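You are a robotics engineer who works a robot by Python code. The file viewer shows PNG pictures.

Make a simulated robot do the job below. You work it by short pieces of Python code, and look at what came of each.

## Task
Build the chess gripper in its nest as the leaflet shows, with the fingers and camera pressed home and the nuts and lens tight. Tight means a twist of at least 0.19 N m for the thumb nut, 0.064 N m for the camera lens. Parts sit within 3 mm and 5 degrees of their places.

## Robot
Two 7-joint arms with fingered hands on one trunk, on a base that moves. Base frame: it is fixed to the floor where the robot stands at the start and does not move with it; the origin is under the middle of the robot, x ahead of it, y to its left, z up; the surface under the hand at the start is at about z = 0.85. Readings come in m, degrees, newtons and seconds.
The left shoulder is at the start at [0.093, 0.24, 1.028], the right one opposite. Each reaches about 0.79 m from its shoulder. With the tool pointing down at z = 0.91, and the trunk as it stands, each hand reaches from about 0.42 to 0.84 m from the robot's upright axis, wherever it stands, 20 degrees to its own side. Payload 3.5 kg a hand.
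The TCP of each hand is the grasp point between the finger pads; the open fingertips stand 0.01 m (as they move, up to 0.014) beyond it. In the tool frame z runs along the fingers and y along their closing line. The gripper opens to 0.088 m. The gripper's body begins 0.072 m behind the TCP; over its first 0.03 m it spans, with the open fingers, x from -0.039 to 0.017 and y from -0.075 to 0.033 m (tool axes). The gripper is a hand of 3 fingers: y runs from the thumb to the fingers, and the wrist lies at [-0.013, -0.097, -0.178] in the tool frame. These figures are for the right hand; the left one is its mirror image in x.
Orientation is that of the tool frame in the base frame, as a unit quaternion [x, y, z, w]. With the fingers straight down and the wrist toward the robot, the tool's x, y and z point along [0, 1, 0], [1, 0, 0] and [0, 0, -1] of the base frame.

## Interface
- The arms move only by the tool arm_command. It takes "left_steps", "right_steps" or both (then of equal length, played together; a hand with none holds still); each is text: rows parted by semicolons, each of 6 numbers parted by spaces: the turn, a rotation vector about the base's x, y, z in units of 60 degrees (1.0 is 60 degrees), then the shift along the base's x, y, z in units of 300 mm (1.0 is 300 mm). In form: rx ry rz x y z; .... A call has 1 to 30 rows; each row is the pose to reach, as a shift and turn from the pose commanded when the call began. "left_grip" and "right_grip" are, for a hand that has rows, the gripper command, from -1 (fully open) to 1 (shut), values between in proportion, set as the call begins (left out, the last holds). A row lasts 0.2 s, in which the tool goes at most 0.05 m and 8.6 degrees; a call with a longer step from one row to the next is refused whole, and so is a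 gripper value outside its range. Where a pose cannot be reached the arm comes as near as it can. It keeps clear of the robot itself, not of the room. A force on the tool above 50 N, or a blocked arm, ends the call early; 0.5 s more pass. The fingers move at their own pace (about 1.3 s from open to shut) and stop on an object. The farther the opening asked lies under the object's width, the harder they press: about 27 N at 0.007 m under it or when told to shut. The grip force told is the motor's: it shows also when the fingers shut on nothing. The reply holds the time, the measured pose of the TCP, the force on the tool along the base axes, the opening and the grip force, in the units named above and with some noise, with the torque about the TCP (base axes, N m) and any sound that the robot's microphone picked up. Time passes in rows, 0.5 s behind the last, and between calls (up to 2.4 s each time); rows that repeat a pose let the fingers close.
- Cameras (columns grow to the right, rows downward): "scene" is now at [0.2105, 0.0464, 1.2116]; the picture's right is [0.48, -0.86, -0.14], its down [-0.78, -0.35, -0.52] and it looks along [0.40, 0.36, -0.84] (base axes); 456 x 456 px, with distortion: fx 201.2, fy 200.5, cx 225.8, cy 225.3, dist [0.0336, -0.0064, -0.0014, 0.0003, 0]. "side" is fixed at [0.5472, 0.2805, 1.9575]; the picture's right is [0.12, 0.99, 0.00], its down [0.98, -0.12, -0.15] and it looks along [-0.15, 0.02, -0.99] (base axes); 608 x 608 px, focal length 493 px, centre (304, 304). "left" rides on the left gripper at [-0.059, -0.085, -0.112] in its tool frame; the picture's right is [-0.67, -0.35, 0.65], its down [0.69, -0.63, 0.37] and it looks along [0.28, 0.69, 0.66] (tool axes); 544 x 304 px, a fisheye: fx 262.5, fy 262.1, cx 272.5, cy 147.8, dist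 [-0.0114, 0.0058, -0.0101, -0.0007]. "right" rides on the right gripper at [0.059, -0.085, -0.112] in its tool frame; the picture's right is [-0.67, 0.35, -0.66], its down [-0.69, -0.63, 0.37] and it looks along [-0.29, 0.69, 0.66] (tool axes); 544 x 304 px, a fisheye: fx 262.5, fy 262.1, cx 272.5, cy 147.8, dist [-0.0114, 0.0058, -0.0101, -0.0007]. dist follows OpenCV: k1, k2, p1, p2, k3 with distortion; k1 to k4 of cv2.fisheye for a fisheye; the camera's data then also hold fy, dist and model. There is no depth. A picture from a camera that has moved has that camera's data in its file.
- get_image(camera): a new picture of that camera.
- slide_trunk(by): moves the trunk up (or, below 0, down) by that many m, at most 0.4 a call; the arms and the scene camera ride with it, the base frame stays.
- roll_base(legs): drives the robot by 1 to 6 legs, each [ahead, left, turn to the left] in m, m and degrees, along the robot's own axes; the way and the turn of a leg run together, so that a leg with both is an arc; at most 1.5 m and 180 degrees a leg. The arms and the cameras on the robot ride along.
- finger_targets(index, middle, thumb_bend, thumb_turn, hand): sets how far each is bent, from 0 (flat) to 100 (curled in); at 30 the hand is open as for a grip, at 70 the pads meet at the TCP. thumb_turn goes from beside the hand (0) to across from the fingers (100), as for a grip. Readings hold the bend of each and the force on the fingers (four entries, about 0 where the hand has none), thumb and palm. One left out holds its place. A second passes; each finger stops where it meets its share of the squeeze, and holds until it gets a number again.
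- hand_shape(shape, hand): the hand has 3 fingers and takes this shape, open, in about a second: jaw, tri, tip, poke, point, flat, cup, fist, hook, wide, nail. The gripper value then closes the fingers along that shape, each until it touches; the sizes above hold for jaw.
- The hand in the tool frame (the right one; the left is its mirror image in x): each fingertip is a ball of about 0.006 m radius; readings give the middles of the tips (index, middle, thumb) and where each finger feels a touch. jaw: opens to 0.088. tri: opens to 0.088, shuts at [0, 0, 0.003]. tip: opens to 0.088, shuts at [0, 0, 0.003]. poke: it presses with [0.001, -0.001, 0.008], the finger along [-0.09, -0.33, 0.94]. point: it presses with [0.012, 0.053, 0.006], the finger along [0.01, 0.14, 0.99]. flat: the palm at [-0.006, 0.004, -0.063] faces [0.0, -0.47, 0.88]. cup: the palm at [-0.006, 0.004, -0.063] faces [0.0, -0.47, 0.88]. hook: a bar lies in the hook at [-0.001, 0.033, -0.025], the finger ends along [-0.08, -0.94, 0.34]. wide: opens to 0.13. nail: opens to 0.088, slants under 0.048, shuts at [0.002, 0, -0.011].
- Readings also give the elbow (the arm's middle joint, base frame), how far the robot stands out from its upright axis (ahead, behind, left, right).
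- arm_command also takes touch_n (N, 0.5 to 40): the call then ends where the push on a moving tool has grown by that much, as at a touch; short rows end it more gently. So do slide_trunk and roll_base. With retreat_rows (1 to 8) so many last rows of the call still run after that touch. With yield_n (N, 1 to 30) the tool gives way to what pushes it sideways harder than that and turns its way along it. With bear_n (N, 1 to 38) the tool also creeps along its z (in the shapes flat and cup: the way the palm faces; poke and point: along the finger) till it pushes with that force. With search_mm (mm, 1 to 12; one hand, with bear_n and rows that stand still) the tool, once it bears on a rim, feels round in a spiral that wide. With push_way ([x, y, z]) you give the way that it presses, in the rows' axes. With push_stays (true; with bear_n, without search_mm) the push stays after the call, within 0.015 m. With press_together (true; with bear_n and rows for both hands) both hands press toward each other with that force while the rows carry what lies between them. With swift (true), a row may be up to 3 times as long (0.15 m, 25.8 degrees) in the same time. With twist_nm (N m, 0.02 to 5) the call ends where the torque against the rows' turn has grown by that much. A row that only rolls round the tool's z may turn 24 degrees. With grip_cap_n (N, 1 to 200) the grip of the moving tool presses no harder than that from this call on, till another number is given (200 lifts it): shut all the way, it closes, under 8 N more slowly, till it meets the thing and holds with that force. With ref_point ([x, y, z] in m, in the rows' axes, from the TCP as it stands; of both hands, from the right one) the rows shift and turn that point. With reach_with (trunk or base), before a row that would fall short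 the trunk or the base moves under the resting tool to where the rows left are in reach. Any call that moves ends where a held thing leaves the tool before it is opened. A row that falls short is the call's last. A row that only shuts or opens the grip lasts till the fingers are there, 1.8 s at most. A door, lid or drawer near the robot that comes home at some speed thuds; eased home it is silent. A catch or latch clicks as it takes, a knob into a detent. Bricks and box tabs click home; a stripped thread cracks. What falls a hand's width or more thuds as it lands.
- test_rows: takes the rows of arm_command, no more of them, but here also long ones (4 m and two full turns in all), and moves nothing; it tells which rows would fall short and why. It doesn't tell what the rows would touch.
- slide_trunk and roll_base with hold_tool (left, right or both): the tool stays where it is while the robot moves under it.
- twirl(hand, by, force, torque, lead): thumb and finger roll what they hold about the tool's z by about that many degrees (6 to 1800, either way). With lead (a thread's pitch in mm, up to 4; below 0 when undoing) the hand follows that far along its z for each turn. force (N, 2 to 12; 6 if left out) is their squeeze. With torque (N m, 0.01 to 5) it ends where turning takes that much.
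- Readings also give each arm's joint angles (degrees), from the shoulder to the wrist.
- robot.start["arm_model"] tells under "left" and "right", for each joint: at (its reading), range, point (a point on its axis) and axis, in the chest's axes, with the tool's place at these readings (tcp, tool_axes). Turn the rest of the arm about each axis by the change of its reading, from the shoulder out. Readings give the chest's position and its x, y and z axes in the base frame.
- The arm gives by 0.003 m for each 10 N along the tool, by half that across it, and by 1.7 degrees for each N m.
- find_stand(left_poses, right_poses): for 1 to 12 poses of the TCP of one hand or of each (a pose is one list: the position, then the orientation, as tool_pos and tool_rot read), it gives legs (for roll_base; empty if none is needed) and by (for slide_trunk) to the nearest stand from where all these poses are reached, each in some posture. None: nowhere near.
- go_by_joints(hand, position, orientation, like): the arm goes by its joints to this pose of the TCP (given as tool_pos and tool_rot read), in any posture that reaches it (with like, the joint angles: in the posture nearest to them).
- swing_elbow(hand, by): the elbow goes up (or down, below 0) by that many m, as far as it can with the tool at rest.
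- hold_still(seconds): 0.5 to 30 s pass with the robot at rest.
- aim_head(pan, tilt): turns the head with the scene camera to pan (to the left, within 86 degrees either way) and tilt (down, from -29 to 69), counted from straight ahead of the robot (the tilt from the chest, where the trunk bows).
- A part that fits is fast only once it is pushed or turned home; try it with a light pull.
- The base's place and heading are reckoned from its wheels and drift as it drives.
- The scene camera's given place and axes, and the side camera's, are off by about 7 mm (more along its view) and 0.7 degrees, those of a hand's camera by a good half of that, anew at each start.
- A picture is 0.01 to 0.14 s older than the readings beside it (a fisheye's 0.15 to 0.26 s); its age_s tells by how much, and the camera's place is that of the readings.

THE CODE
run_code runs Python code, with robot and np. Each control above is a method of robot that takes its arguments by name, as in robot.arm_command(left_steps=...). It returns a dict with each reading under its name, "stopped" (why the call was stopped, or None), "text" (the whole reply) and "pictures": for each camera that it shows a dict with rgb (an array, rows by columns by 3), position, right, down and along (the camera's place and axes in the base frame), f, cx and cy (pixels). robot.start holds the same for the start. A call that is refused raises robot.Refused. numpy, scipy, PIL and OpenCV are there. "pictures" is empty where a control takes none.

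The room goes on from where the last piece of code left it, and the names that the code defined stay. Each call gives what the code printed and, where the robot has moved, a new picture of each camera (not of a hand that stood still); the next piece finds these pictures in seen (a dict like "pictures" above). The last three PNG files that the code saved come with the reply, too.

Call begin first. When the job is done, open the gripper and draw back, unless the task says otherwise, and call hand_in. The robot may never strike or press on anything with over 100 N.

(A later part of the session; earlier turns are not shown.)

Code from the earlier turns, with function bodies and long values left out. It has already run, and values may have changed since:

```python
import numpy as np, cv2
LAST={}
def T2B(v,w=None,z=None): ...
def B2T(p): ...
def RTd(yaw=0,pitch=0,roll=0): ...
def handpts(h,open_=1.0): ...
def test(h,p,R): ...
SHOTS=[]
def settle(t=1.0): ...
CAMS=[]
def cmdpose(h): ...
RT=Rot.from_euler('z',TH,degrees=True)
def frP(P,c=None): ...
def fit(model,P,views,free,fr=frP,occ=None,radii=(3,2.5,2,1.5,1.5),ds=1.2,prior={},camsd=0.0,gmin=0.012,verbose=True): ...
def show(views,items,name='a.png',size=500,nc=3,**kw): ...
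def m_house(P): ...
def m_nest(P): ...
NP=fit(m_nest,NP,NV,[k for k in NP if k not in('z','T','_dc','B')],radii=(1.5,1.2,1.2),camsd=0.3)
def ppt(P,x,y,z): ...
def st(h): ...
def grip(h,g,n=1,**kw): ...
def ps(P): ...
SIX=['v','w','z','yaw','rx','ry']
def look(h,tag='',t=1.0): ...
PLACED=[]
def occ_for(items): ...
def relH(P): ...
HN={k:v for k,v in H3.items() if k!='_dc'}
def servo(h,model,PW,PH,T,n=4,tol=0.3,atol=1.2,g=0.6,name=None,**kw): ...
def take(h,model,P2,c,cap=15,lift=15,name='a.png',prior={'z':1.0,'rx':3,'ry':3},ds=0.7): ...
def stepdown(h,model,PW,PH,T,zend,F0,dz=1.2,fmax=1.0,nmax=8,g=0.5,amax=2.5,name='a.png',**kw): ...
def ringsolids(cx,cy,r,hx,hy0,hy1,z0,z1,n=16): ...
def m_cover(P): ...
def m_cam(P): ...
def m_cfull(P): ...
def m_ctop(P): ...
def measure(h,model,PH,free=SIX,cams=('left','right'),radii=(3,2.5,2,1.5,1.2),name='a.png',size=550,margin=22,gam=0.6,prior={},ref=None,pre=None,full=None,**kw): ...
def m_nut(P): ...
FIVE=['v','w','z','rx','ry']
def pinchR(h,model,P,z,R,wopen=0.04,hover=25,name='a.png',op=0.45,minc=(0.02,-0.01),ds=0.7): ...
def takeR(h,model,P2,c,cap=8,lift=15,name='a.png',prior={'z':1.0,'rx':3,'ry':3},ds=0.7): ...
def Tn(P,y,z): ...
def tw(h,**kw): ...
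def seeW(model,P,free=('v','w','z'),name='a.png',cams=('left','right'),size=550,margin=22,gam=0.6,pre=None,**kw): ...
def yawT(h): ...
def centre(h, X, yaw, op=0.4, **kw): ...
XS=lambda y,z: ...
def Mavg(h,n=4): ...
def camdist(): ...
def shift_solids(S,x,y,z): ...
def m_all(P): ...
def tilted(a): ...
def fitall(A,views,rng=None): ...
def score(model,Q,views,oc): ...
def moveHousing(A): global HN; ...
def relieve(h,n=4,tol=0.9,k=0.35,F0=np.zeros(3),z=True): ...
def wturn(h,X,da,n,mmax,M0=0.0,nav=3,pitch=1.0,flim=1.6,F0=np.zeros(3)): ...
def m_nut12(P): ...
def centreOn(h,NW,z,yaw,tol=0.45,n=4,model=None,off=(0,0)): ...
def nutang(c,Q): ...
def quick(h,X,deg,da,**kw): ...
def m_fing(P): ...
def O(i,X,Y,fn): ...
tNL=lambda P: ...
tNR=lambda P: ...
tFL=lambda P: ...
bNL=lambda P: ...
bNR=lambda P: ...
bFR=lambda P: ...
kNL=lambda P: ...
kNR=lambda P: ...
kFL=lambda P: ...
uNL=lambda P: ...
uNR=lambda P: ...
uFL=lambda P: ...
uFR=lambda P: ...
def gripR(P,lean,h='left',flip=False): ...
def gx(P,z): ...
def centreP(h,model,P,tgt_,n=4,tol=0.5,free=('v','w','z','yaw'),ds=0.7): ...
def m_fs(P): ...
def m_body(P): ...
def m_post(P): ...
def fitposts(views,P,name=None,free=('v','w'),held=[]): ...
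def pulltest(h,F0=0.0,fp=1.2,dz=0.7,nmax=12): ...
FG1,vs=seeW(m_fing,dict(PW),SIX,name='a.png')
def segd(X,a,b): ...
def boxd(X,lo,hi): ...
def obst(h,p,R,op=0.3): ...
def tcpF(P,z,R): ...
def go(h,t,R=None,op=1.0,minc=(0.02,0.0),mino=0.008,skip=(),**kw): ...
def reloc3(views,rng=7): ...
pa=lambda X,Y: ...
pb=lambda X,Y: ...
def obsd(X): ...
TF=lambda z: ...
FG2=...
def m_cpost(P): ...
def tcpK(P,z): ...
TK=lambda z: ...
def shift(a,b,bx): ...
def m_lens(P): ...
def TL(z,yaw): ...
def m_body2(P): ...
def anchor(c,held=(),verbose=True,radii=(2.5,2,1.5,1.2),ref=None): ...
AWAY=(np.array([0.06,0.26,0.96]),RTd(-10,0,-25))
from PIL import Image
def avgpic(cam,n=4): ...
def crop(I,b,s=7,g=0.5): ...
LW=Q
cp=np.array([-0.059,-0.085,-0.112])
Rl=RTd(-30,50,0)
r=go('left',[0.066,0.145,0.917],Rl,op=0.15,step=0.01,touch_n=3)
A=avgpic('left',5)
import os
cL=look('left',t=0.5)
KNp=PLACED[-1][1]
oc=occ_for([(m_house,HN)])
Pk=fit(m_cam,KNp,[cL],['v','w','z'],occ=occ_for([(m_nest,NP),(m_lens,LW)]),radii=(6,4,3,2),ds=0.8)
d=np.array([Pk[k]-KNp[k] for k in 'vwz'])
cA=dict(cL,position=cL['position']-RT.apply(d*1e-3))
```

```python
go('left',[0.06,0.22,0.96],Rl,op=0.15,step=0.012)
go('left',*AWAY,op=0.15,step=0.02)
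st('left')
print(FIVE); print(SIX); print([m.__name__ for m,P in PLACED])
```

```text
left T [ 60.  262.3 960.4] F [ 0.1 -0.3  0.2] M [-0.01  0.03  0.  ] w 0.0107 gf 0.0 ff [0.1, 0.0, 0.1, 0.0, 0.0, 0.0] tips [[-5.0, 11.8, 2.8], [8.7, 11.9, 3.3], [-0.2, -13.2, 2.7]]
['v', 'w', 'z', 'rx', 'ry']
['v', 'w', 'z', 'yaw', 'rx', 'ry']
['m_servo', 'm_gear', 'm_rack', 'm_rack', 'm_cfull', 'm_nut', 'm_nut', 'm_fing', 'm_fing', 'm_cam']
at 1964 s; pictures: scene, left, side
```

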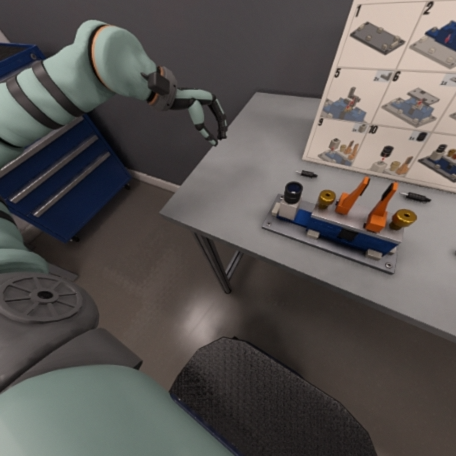

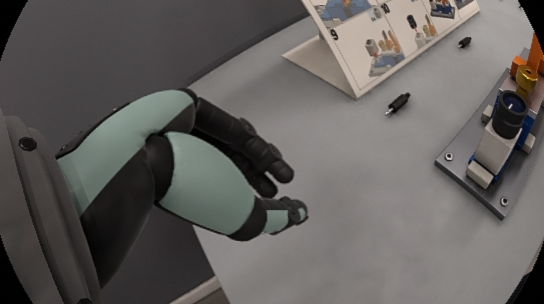

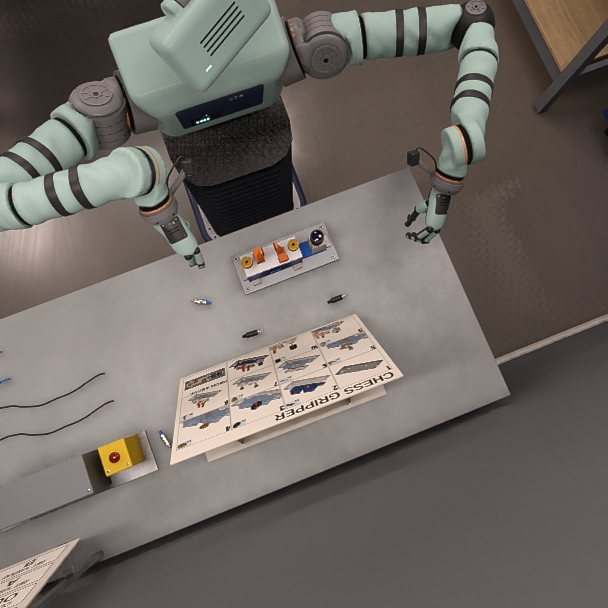

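```python
L=[look('right',t=0.8),look('left',t=0)]
try:
    vs=[anchor(c_,[(m_lens,LW)]) for c_ in L]
    ocn=occ_for([(m_nest,NP),(m_fing,FG1),(m_fing,FG2),(m_lens,LW)])
    Hq=fit(m_body2,HN,vs,SIX,occ=ocn,radii=(2.5,2,1.5,1.2),ds=1.2); Hq.pop('_dc',None)
    for m,P in PLACED[5:]:
        oc=occ_for([(m_house,HN),(m_lens,LW)]+[x for x in PLACED if x[1] is not P])
        Q=fit(m,P,vs,['v','w','z'],occ=oc,radii=(2,1.5,1.2),ds=0.8,verbose=False); Q.pop('_dc',None); print(m.__name__,relH(Q),'| was',relH(P))
except Exception as e:
    import traceback; traceback.print_exc()
A=avgpic('right',5)
crop(A,(15,0,200,215),s=5,g=0.75).rotate(45,Image.BICUBIC,expand=True).save('a.png')
S0=robot.start['pictures']['side']['rgb']; S1=avgpic('side',3).astype('uint8')
im=Image.new('RGB',(1216,608)); im.paste(Image.fromarray(np.array(S0,dtype='uint8')),(0,0)); im.paste(Image.fromarray(S1),(608,0)); im.resize((1824,912),Image.BICUBIC).save('b.png')
```

```text
anchor right [ 0.4 -0.4 -1. ]; anchor left [-1.1 -0.3  1.2]; fit n 2179 med px 0.29 inl 0.82 v=-0.92(0.10) w=-32.90(0.10) z=858.55(0.11) yaw=-0.13(0.05) rx=-0.22(0.08) ry=-0.03(0.09)
m_nut x=-0.85 y=-53.43 z=60.04 yaw=0.00 rx=0.00 ry=0.00 | was x=-0.00 y=-53.23 z=57.50 yaw=0.00 rx=0.00 ry=0.00
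m_nut x=0.67 y=53.34 z=57.15 yaw=0.00 rx=0.00 ry=0.00 | was x=-0.00 y=53.23 z=57.50 yaw=0.00 rx=0.00 ry=0.00
m_fing x=8.32 y=23.76 z=60.30 yaw=-90.28 rx=-0.41 ry=0.16 | was x=8.12 y=23.52 z=60.24 yaw=-90.28 rx=-0.41 ry=0.16
m_fing x=-7.47 y=-23.92 z=59.54 yaw=89.99 rx=0.57 ry=-0.16 | was x=-7.84 y=-24.39 z=60.32 yaw=89.99 rx=0.57 ry=-0.16
m_cam x=-0.42 y=108.11 z=10.10 yaw=0.00 rx=0.00 ry=0.00 | was x=-0.20 y=108.30 z=10.40 yaw=0.00 rx=0.00 ry=0.00
at 1965 s; pictures: scene, side, a.png, b.png
```

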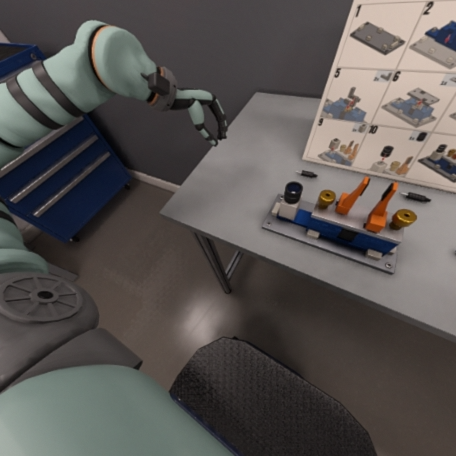

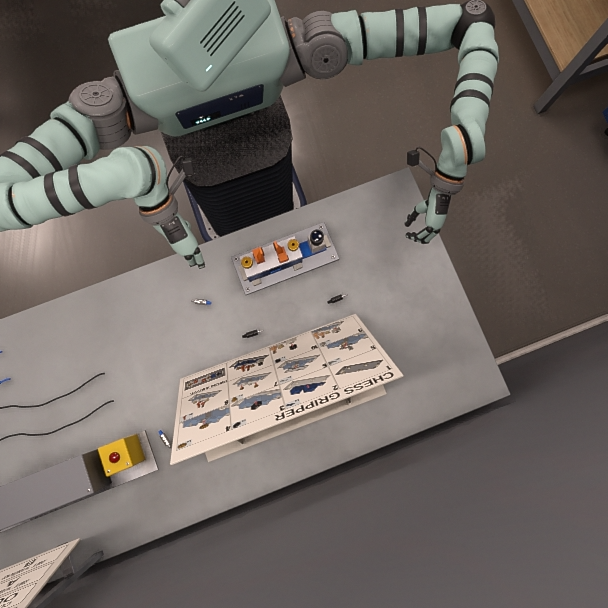

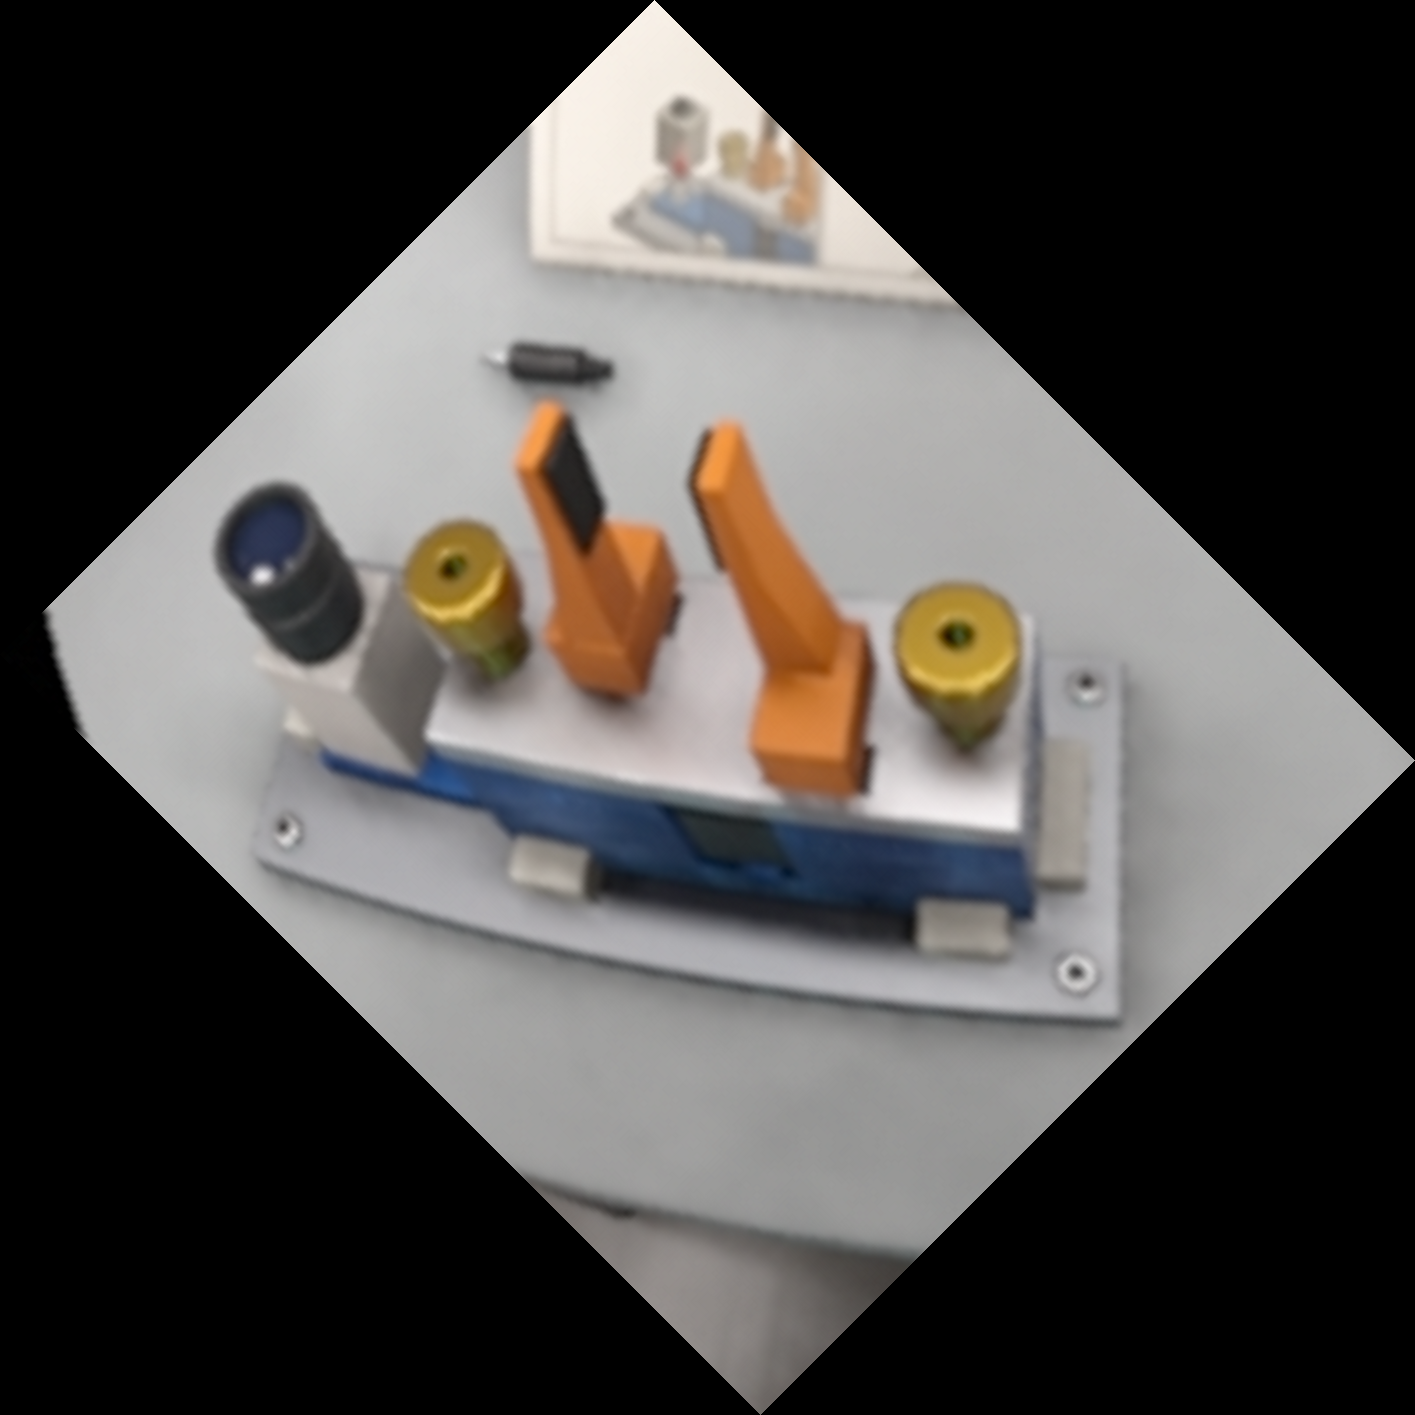

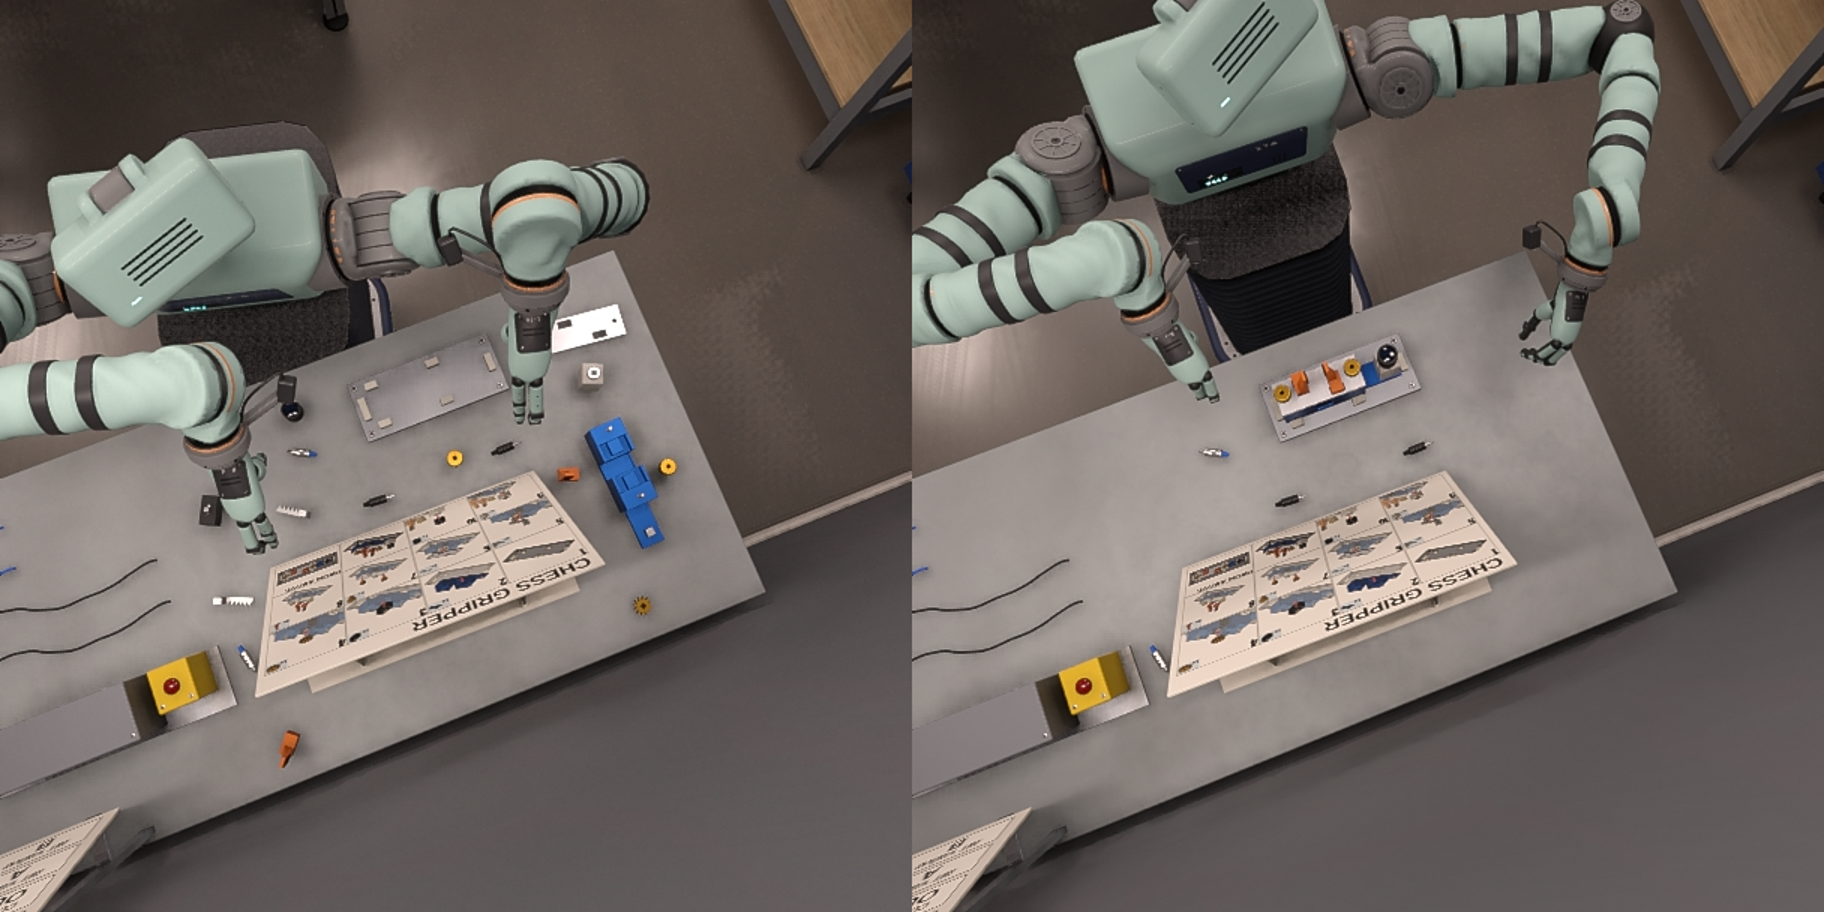

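```python
v1=vs[0]
p,R=cmdpose('right')
Rm=RTd(0,0,0)
# mirror of the left observer pose
cand=[(y,ro) for y in (-10,0,10,20) for ro in (-25,25)]
Xn=T2B(ppt(HN,0,-53.23,65))
mir=np.array([-1,1,1])
for y,ro in cand:
    Rr=RTd(y,15,ro); t=np.array([0.04,-0.215,0.945]); pb=T2B(t); cb=pb+Rr.apply(cp*mir); d=Rr.inv().apply(Xn-cb); n=np.linalg.norm(d); d/=n
    a=np.array([-0.29,0.69,0.66]); ax=np.degrees(np.arctan2(d@np.array([-0.67,0.35,-0.66]),d@a)); ay=np.degrees(np.arctan2(d@np.array([-0.69,-0.63,0.37]),d@a))
    print(y,ro,B2T(cb).round(3),round(n,3),round(ax),round(ay),min(obst('right',pb,Rr,0.52).values()),test('right',pb,Rr)[:50])
```

```text
-10 -25 [-0.043 -0.098  0.997] 0.086 -60 -30 0.036 every row is in reach
right fingertips at the last
-10 25 [-0.072 -0.189  1.045] 0.175 -51 9 0.103 every row is in reach
right fingertips at the last
0 -25 [-0.062 -0.114  0.997] 0.1 -53 -39 0.053 every row is in reach
right fingertips at the last
0 25 [-0.075 -0.209  1.045] 0.188 -47 1 0.108 every row is in reach
right fingertips at the last
10 -25 [-0.078 -0.133  0.997] 0.117 -46 -42 0.072 every row is in reach
right fingertips at the last
10 25 [-0.074 -0.229  1.045] 0.202 -43 -4 0.112 every row is in reach
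right fingertips at the last
20 -25 [-0.09  -0.155  0.997] 0.135 -38 -41 0.091 every row is in reach
right fingertips at the last
20 25 [-0.07  -0.249  1.045] 0.215 -38 -7 0.108 every row is in reach
right fingertips at the last
at 1965 s; pictures: scene, side
```

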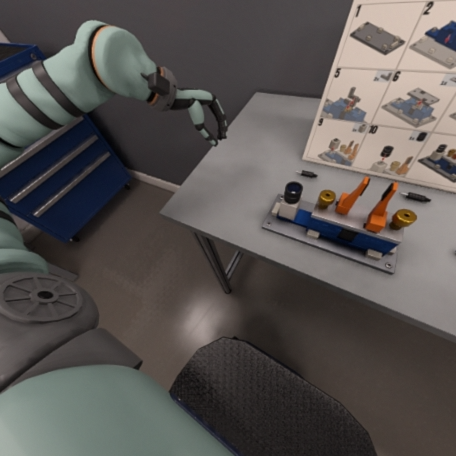

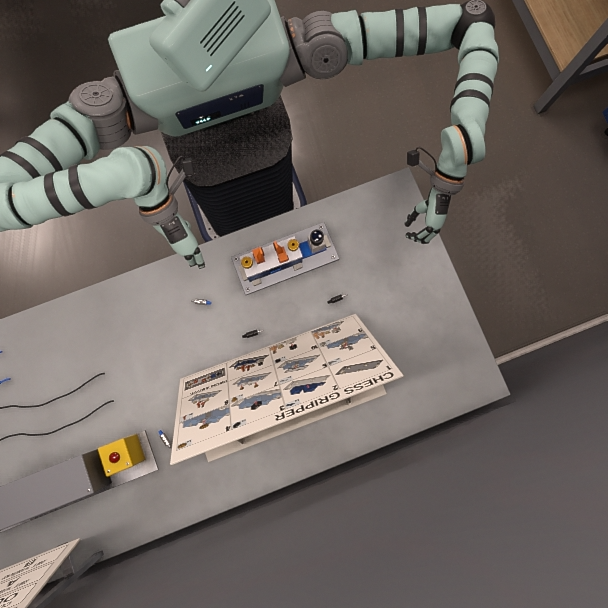

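```python
HPr=handpts('right',0.52); cpr=cp*mir; a=np.array([-0.29,0.69,0.66]); rr=np.array([-0.67,0.35,-0.66]); dd=np.array([-0.69,-0.63,0.37])
p0,R0=cmdpose('right'); c2=[]
for yaw in range(-10,61,10):
  for pt in (20,30,40):
    for ro in (-15,0,15,25):
      R=RTd(yaw,pt,ro)
      for az in range(195,271,15):
        for dist in (0.12,0.15):
          for dz in (0.04,0.055):
            cb=T2B(B2T(Xn)+[dist*np.cos(np.radians(az)),dist*np.sin(np.radians(az)),dz]); p=cb-R.apply(cpr); d=R.inv().apply(Xn-cb)
            ax=np.degrees(np.arctan2(d@rr,d@a)); ay=np.degrees(np.arctan2(d@dd,d@a))
            if not(-42<ax<-12 and abs(ay)<18): continue
            X=B2T(p+R.apply(HPr[:,:3])); zt=(X[:,2]-HPr[:,3]).min()-0.85
            if zt<0.04: continue
            mo=min(obst('right',p,R,0.52).values())
            if mo<0.05: continue
            c2.append((round((R*R0.inv()).magnitude(),2),yaw,pt,ro,az,dist,dz,round(ax),round(ay),round(float(zt),3),mo,B2T(p).round(3)))
c2.sort(key=lambda x:x[0]); print(len(c2)); n=0
for x in c2:
    if 'every row' in test('right',T2B(x[-1]),RTd(*x[1:4])): print(x); n+=1
    if n>=8: break
```

```text
127
(0.64, 20, 30, 15, 225, 0.12, 0.055, -30, -8, 0.041, 0.054, array([ 0.051, -0.151,  0.914]))
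(0.64, 20, 30, 15, 225, 0.15, 0.055, -28, -13, 0.041, 0.059, array([ 0.03 , -0.172,  0.914]))
(0.65, 30, 30, 0, 225, 0.12, 0.055, -30, -14, 0.051, 0.061, array([ 0.056, -0.157,  0.924]))
(0.74, 30, 30, 15, 240, 0.12, 0.055, -34, -11, 0.041, 0.057, array([ 0.07 , -0.146,  0.914]))
(0.74, 30, 30, 15, 240, 0.15, 0.055, -33, -15, 0.041, 0.069, array([ 0.055, -0.172,  0.914]))
(0.77, 40, 30, 0, 240, 0.12, 0.055, -34, -18, 0.051, 0.069, array([ 0.076, -0.152,  0.924]))
(0.79, 20, 40, 15, 225, 0.15, 0.04, -31, -10, 0.046, 0.064, array([ 0.039, -0.169,  0.923]))
(0.79, 20, 40, 15, 225, 0.15, 0.055, -33, -4, 0.061, 0.07, array([ 0.039, -0.169,  0.938]))
at 1965 s; pictures: scene, side
```

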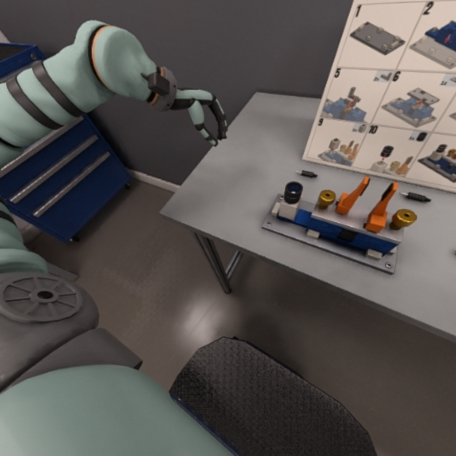

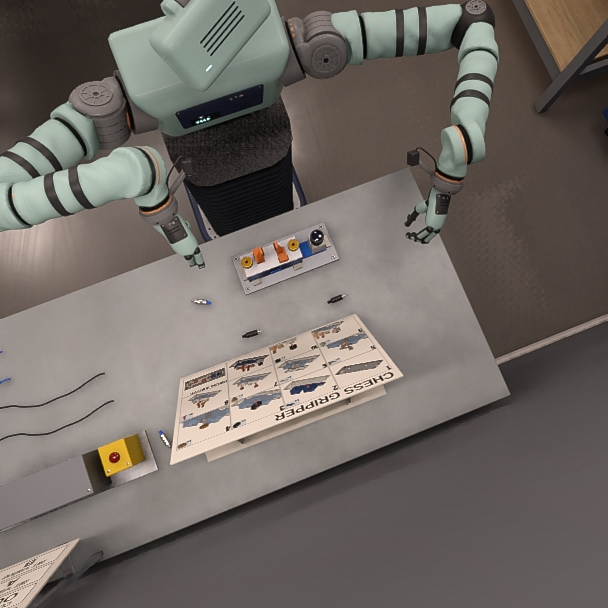

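```python
Rr=RTd(30,30,0)
go('right',[0.03,-0.20,1.02],Rr,op=0.52,step=0.02)
r=go('right',[0.052,-0.165,0.928],Rr,op=0.52,step=0.01,touch_n=3); print(r['stopped'])
cR=look('right',t=0.8); st('right')
v2=anchor(cR,[(m_lens,LW)])
sh=[]
for m,P in PLACED[5:]:
    oc=occ_for([(m_house,HN),(m_lens,LW)]+[x for x in PLACED if x[1] is not P])
    Q=fit(m,P,[v1,v2,vs[1]],['v','w','z'],occ=oc,radii=(2,1.5,1.2),ds=0.8,verbose=False); Q.pop('_dc',None); print(m.__name__,relH(Q))
A=avgpic('right',5)
Image.fromarray((np.clip(A/255,0,1)**0.75*255).astype('uint8')).crop((0,0,330,304)).resize((1320,1216),Image.BICUBIC).save('a.png')
```

```text
None
right T [  52.3 -164.3  928.9] F [-0.3  0.1 -0.2] M [-0.01  0.03  0.  ] w 0.0456 gf 0.1 ff [0.0, 0.0, 0.0, 0.0, 0.0, 0.0] tips [[0.0, 29.7, 3.0], [-7.3, -3.1, -38.9], [-0.4, -30.5, 2.1]]
anchor right [-0.2  1.1 -0.1]; m_nut x=0.70 y=-53.02 z=57.55 yaw=0.00 rx=0.00 ry=0.00
m_nut x=0.67 y=53.31 z=57.17 yaw=0.00 rx=0.00 ry=0.00
m_fing x=8.25 y=23.78 z=60.07 yaw=-90.28 rx=-0.41 ry=0.16
m_fing x=-7.97 y=-24.11 z=60.24 yaw=89.99 rx=0.57 ry=-0.16
m_cam x=-0.43 y=108.08 z=10.04 yaw=0.00 rx=0.00 ry=0.00
at 1973 s; pictures: scene, right, side, a.png
```

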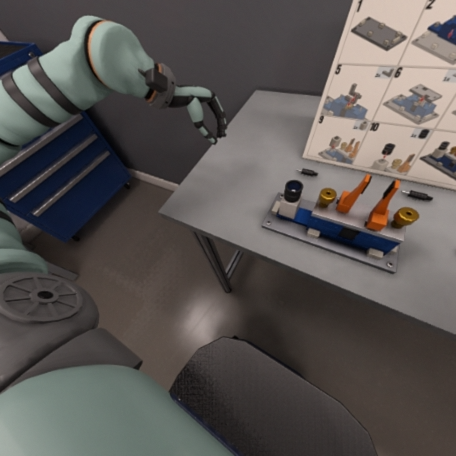

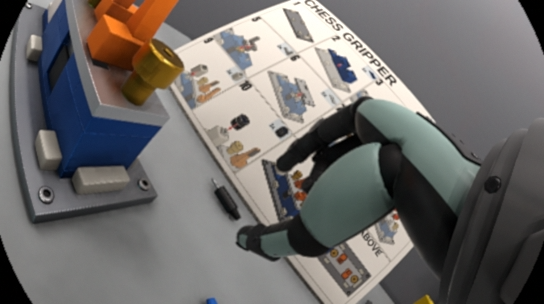

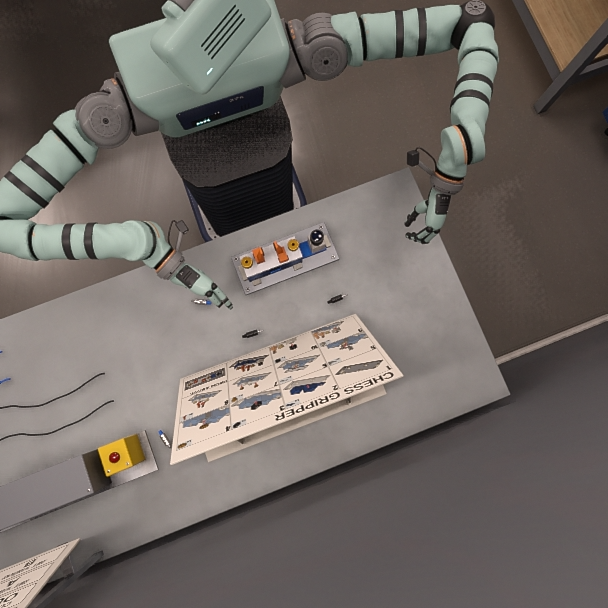

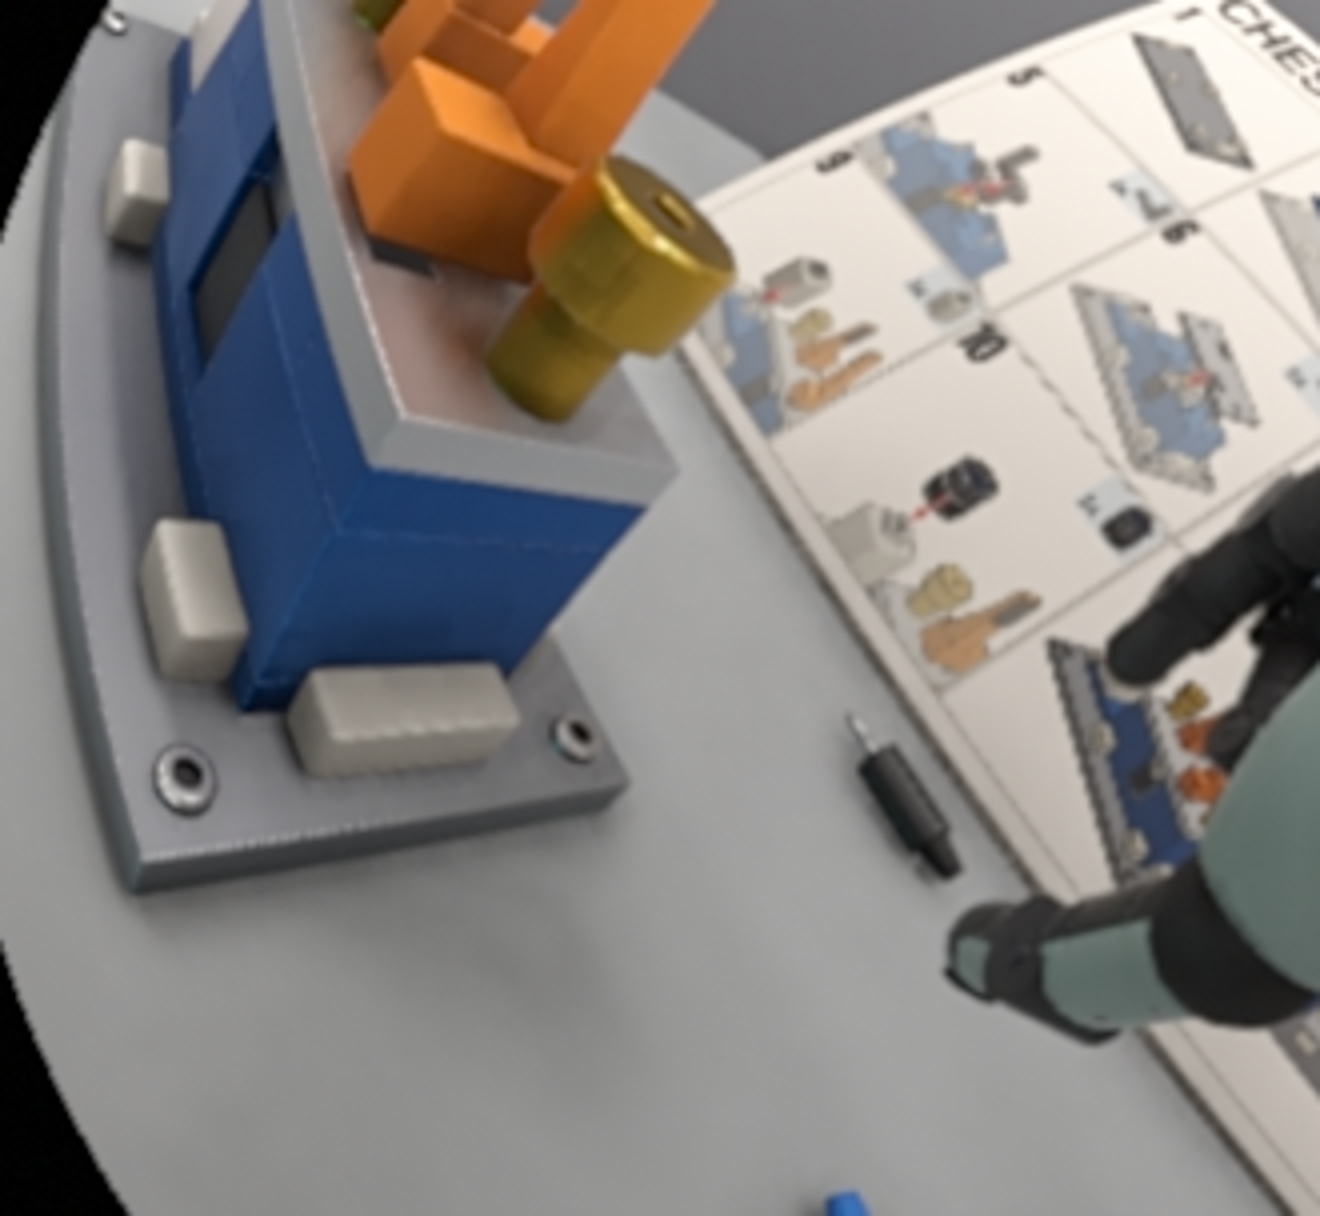

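```python
go('right',[0.03,-0.20,1.02],Rr,op=0.52,step=0.015)
go('right',[-0.03,-0.24,1.06],RTd(10,10,0),op=1.0,step=0.02)
go('left',[0.02,0.29,1.05],AWAY[1],op=1.0,step=0.02)
grip('right',-1.0,grip_cap_n=200); grip('left',-1.0,grip_cap_n=200)
settle(1.0); st('right'); st('left')
```

```text
right T [ -29.1 -240.  1060.5] F [ 0.2 -0.   0.2] M [-0.01  0.    0.01] w 0.0763 gf 0.0 ff [0.0, 0.1, 0.0, 0.0, 0.1, 0.0] tips [[-0.1, 49.0, 2.0], [-7.3, -3.1, -38.9], [0.4, -50.8, 1.5]]
left T [  20.8  291.7 1050.3] F [-0.2 -0.5 -0.2] M [-0.01  0.01  0.02] w 0.0811 gf 0.1 ff [0.0, 0.1, 0.1, 0.1, 0.0, 0.0] tips [[-6.3, 49.4, 2.4], [9.5, 50.1, 4.4], [0.1, -49.9, 0.9]]
right T [ -29.1 -240.  1060.5] F [-0.2 -0.1  0. ] M [ 0.02 -0.01  0.01] w 0.0763 gf 0.1 ff [0.0, 0.0, 0.1, 0.0, 0.0, 0.1] tips [[-0.1, 49.0, 2.0], [-7.3, -3.1, -38.9], [0.4, -50.8, 1.5]]
left T [  20.8  291.7 1050.3] F [-0.   0.2  0. ] M [-0.03  0.02 -0.02] w 0.0811 gf 0.0 ff [0.0, 0.0, 0.0, 0.0, 0.0, 0.1] tips [[-6.3, 49.4, 2.4], [9.5, 50.1, 4.4], [0.1, -49.9, 0.9]]
at 1987 s; pictures: scene, right, left, side
```

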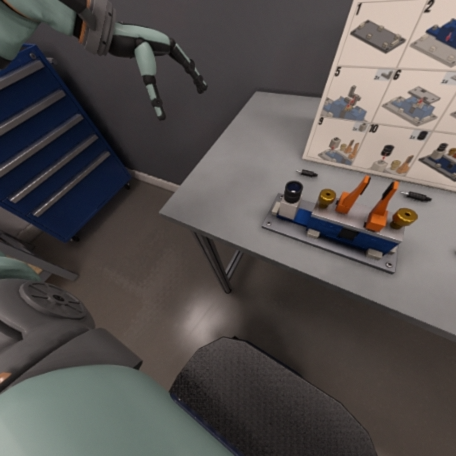

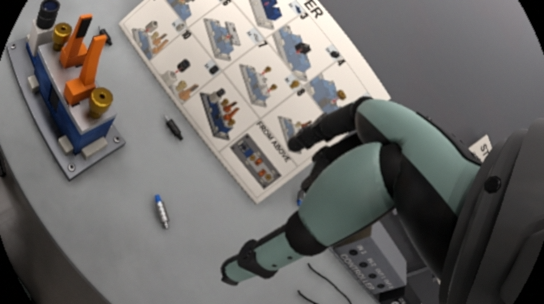

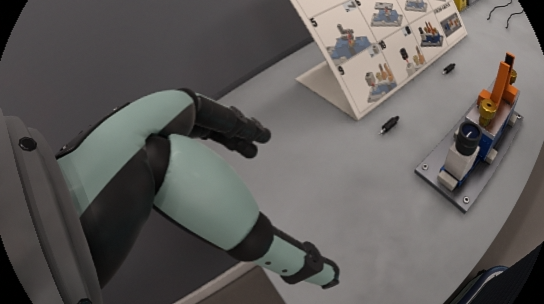

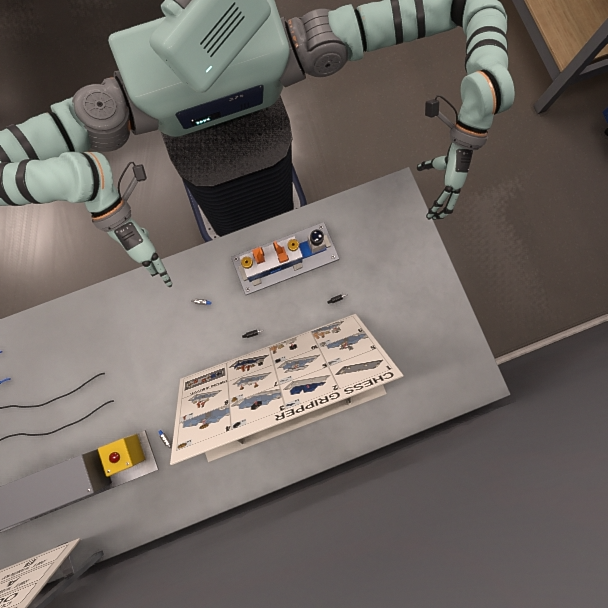

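Request:
hand_in()

```text
Handed in.
```

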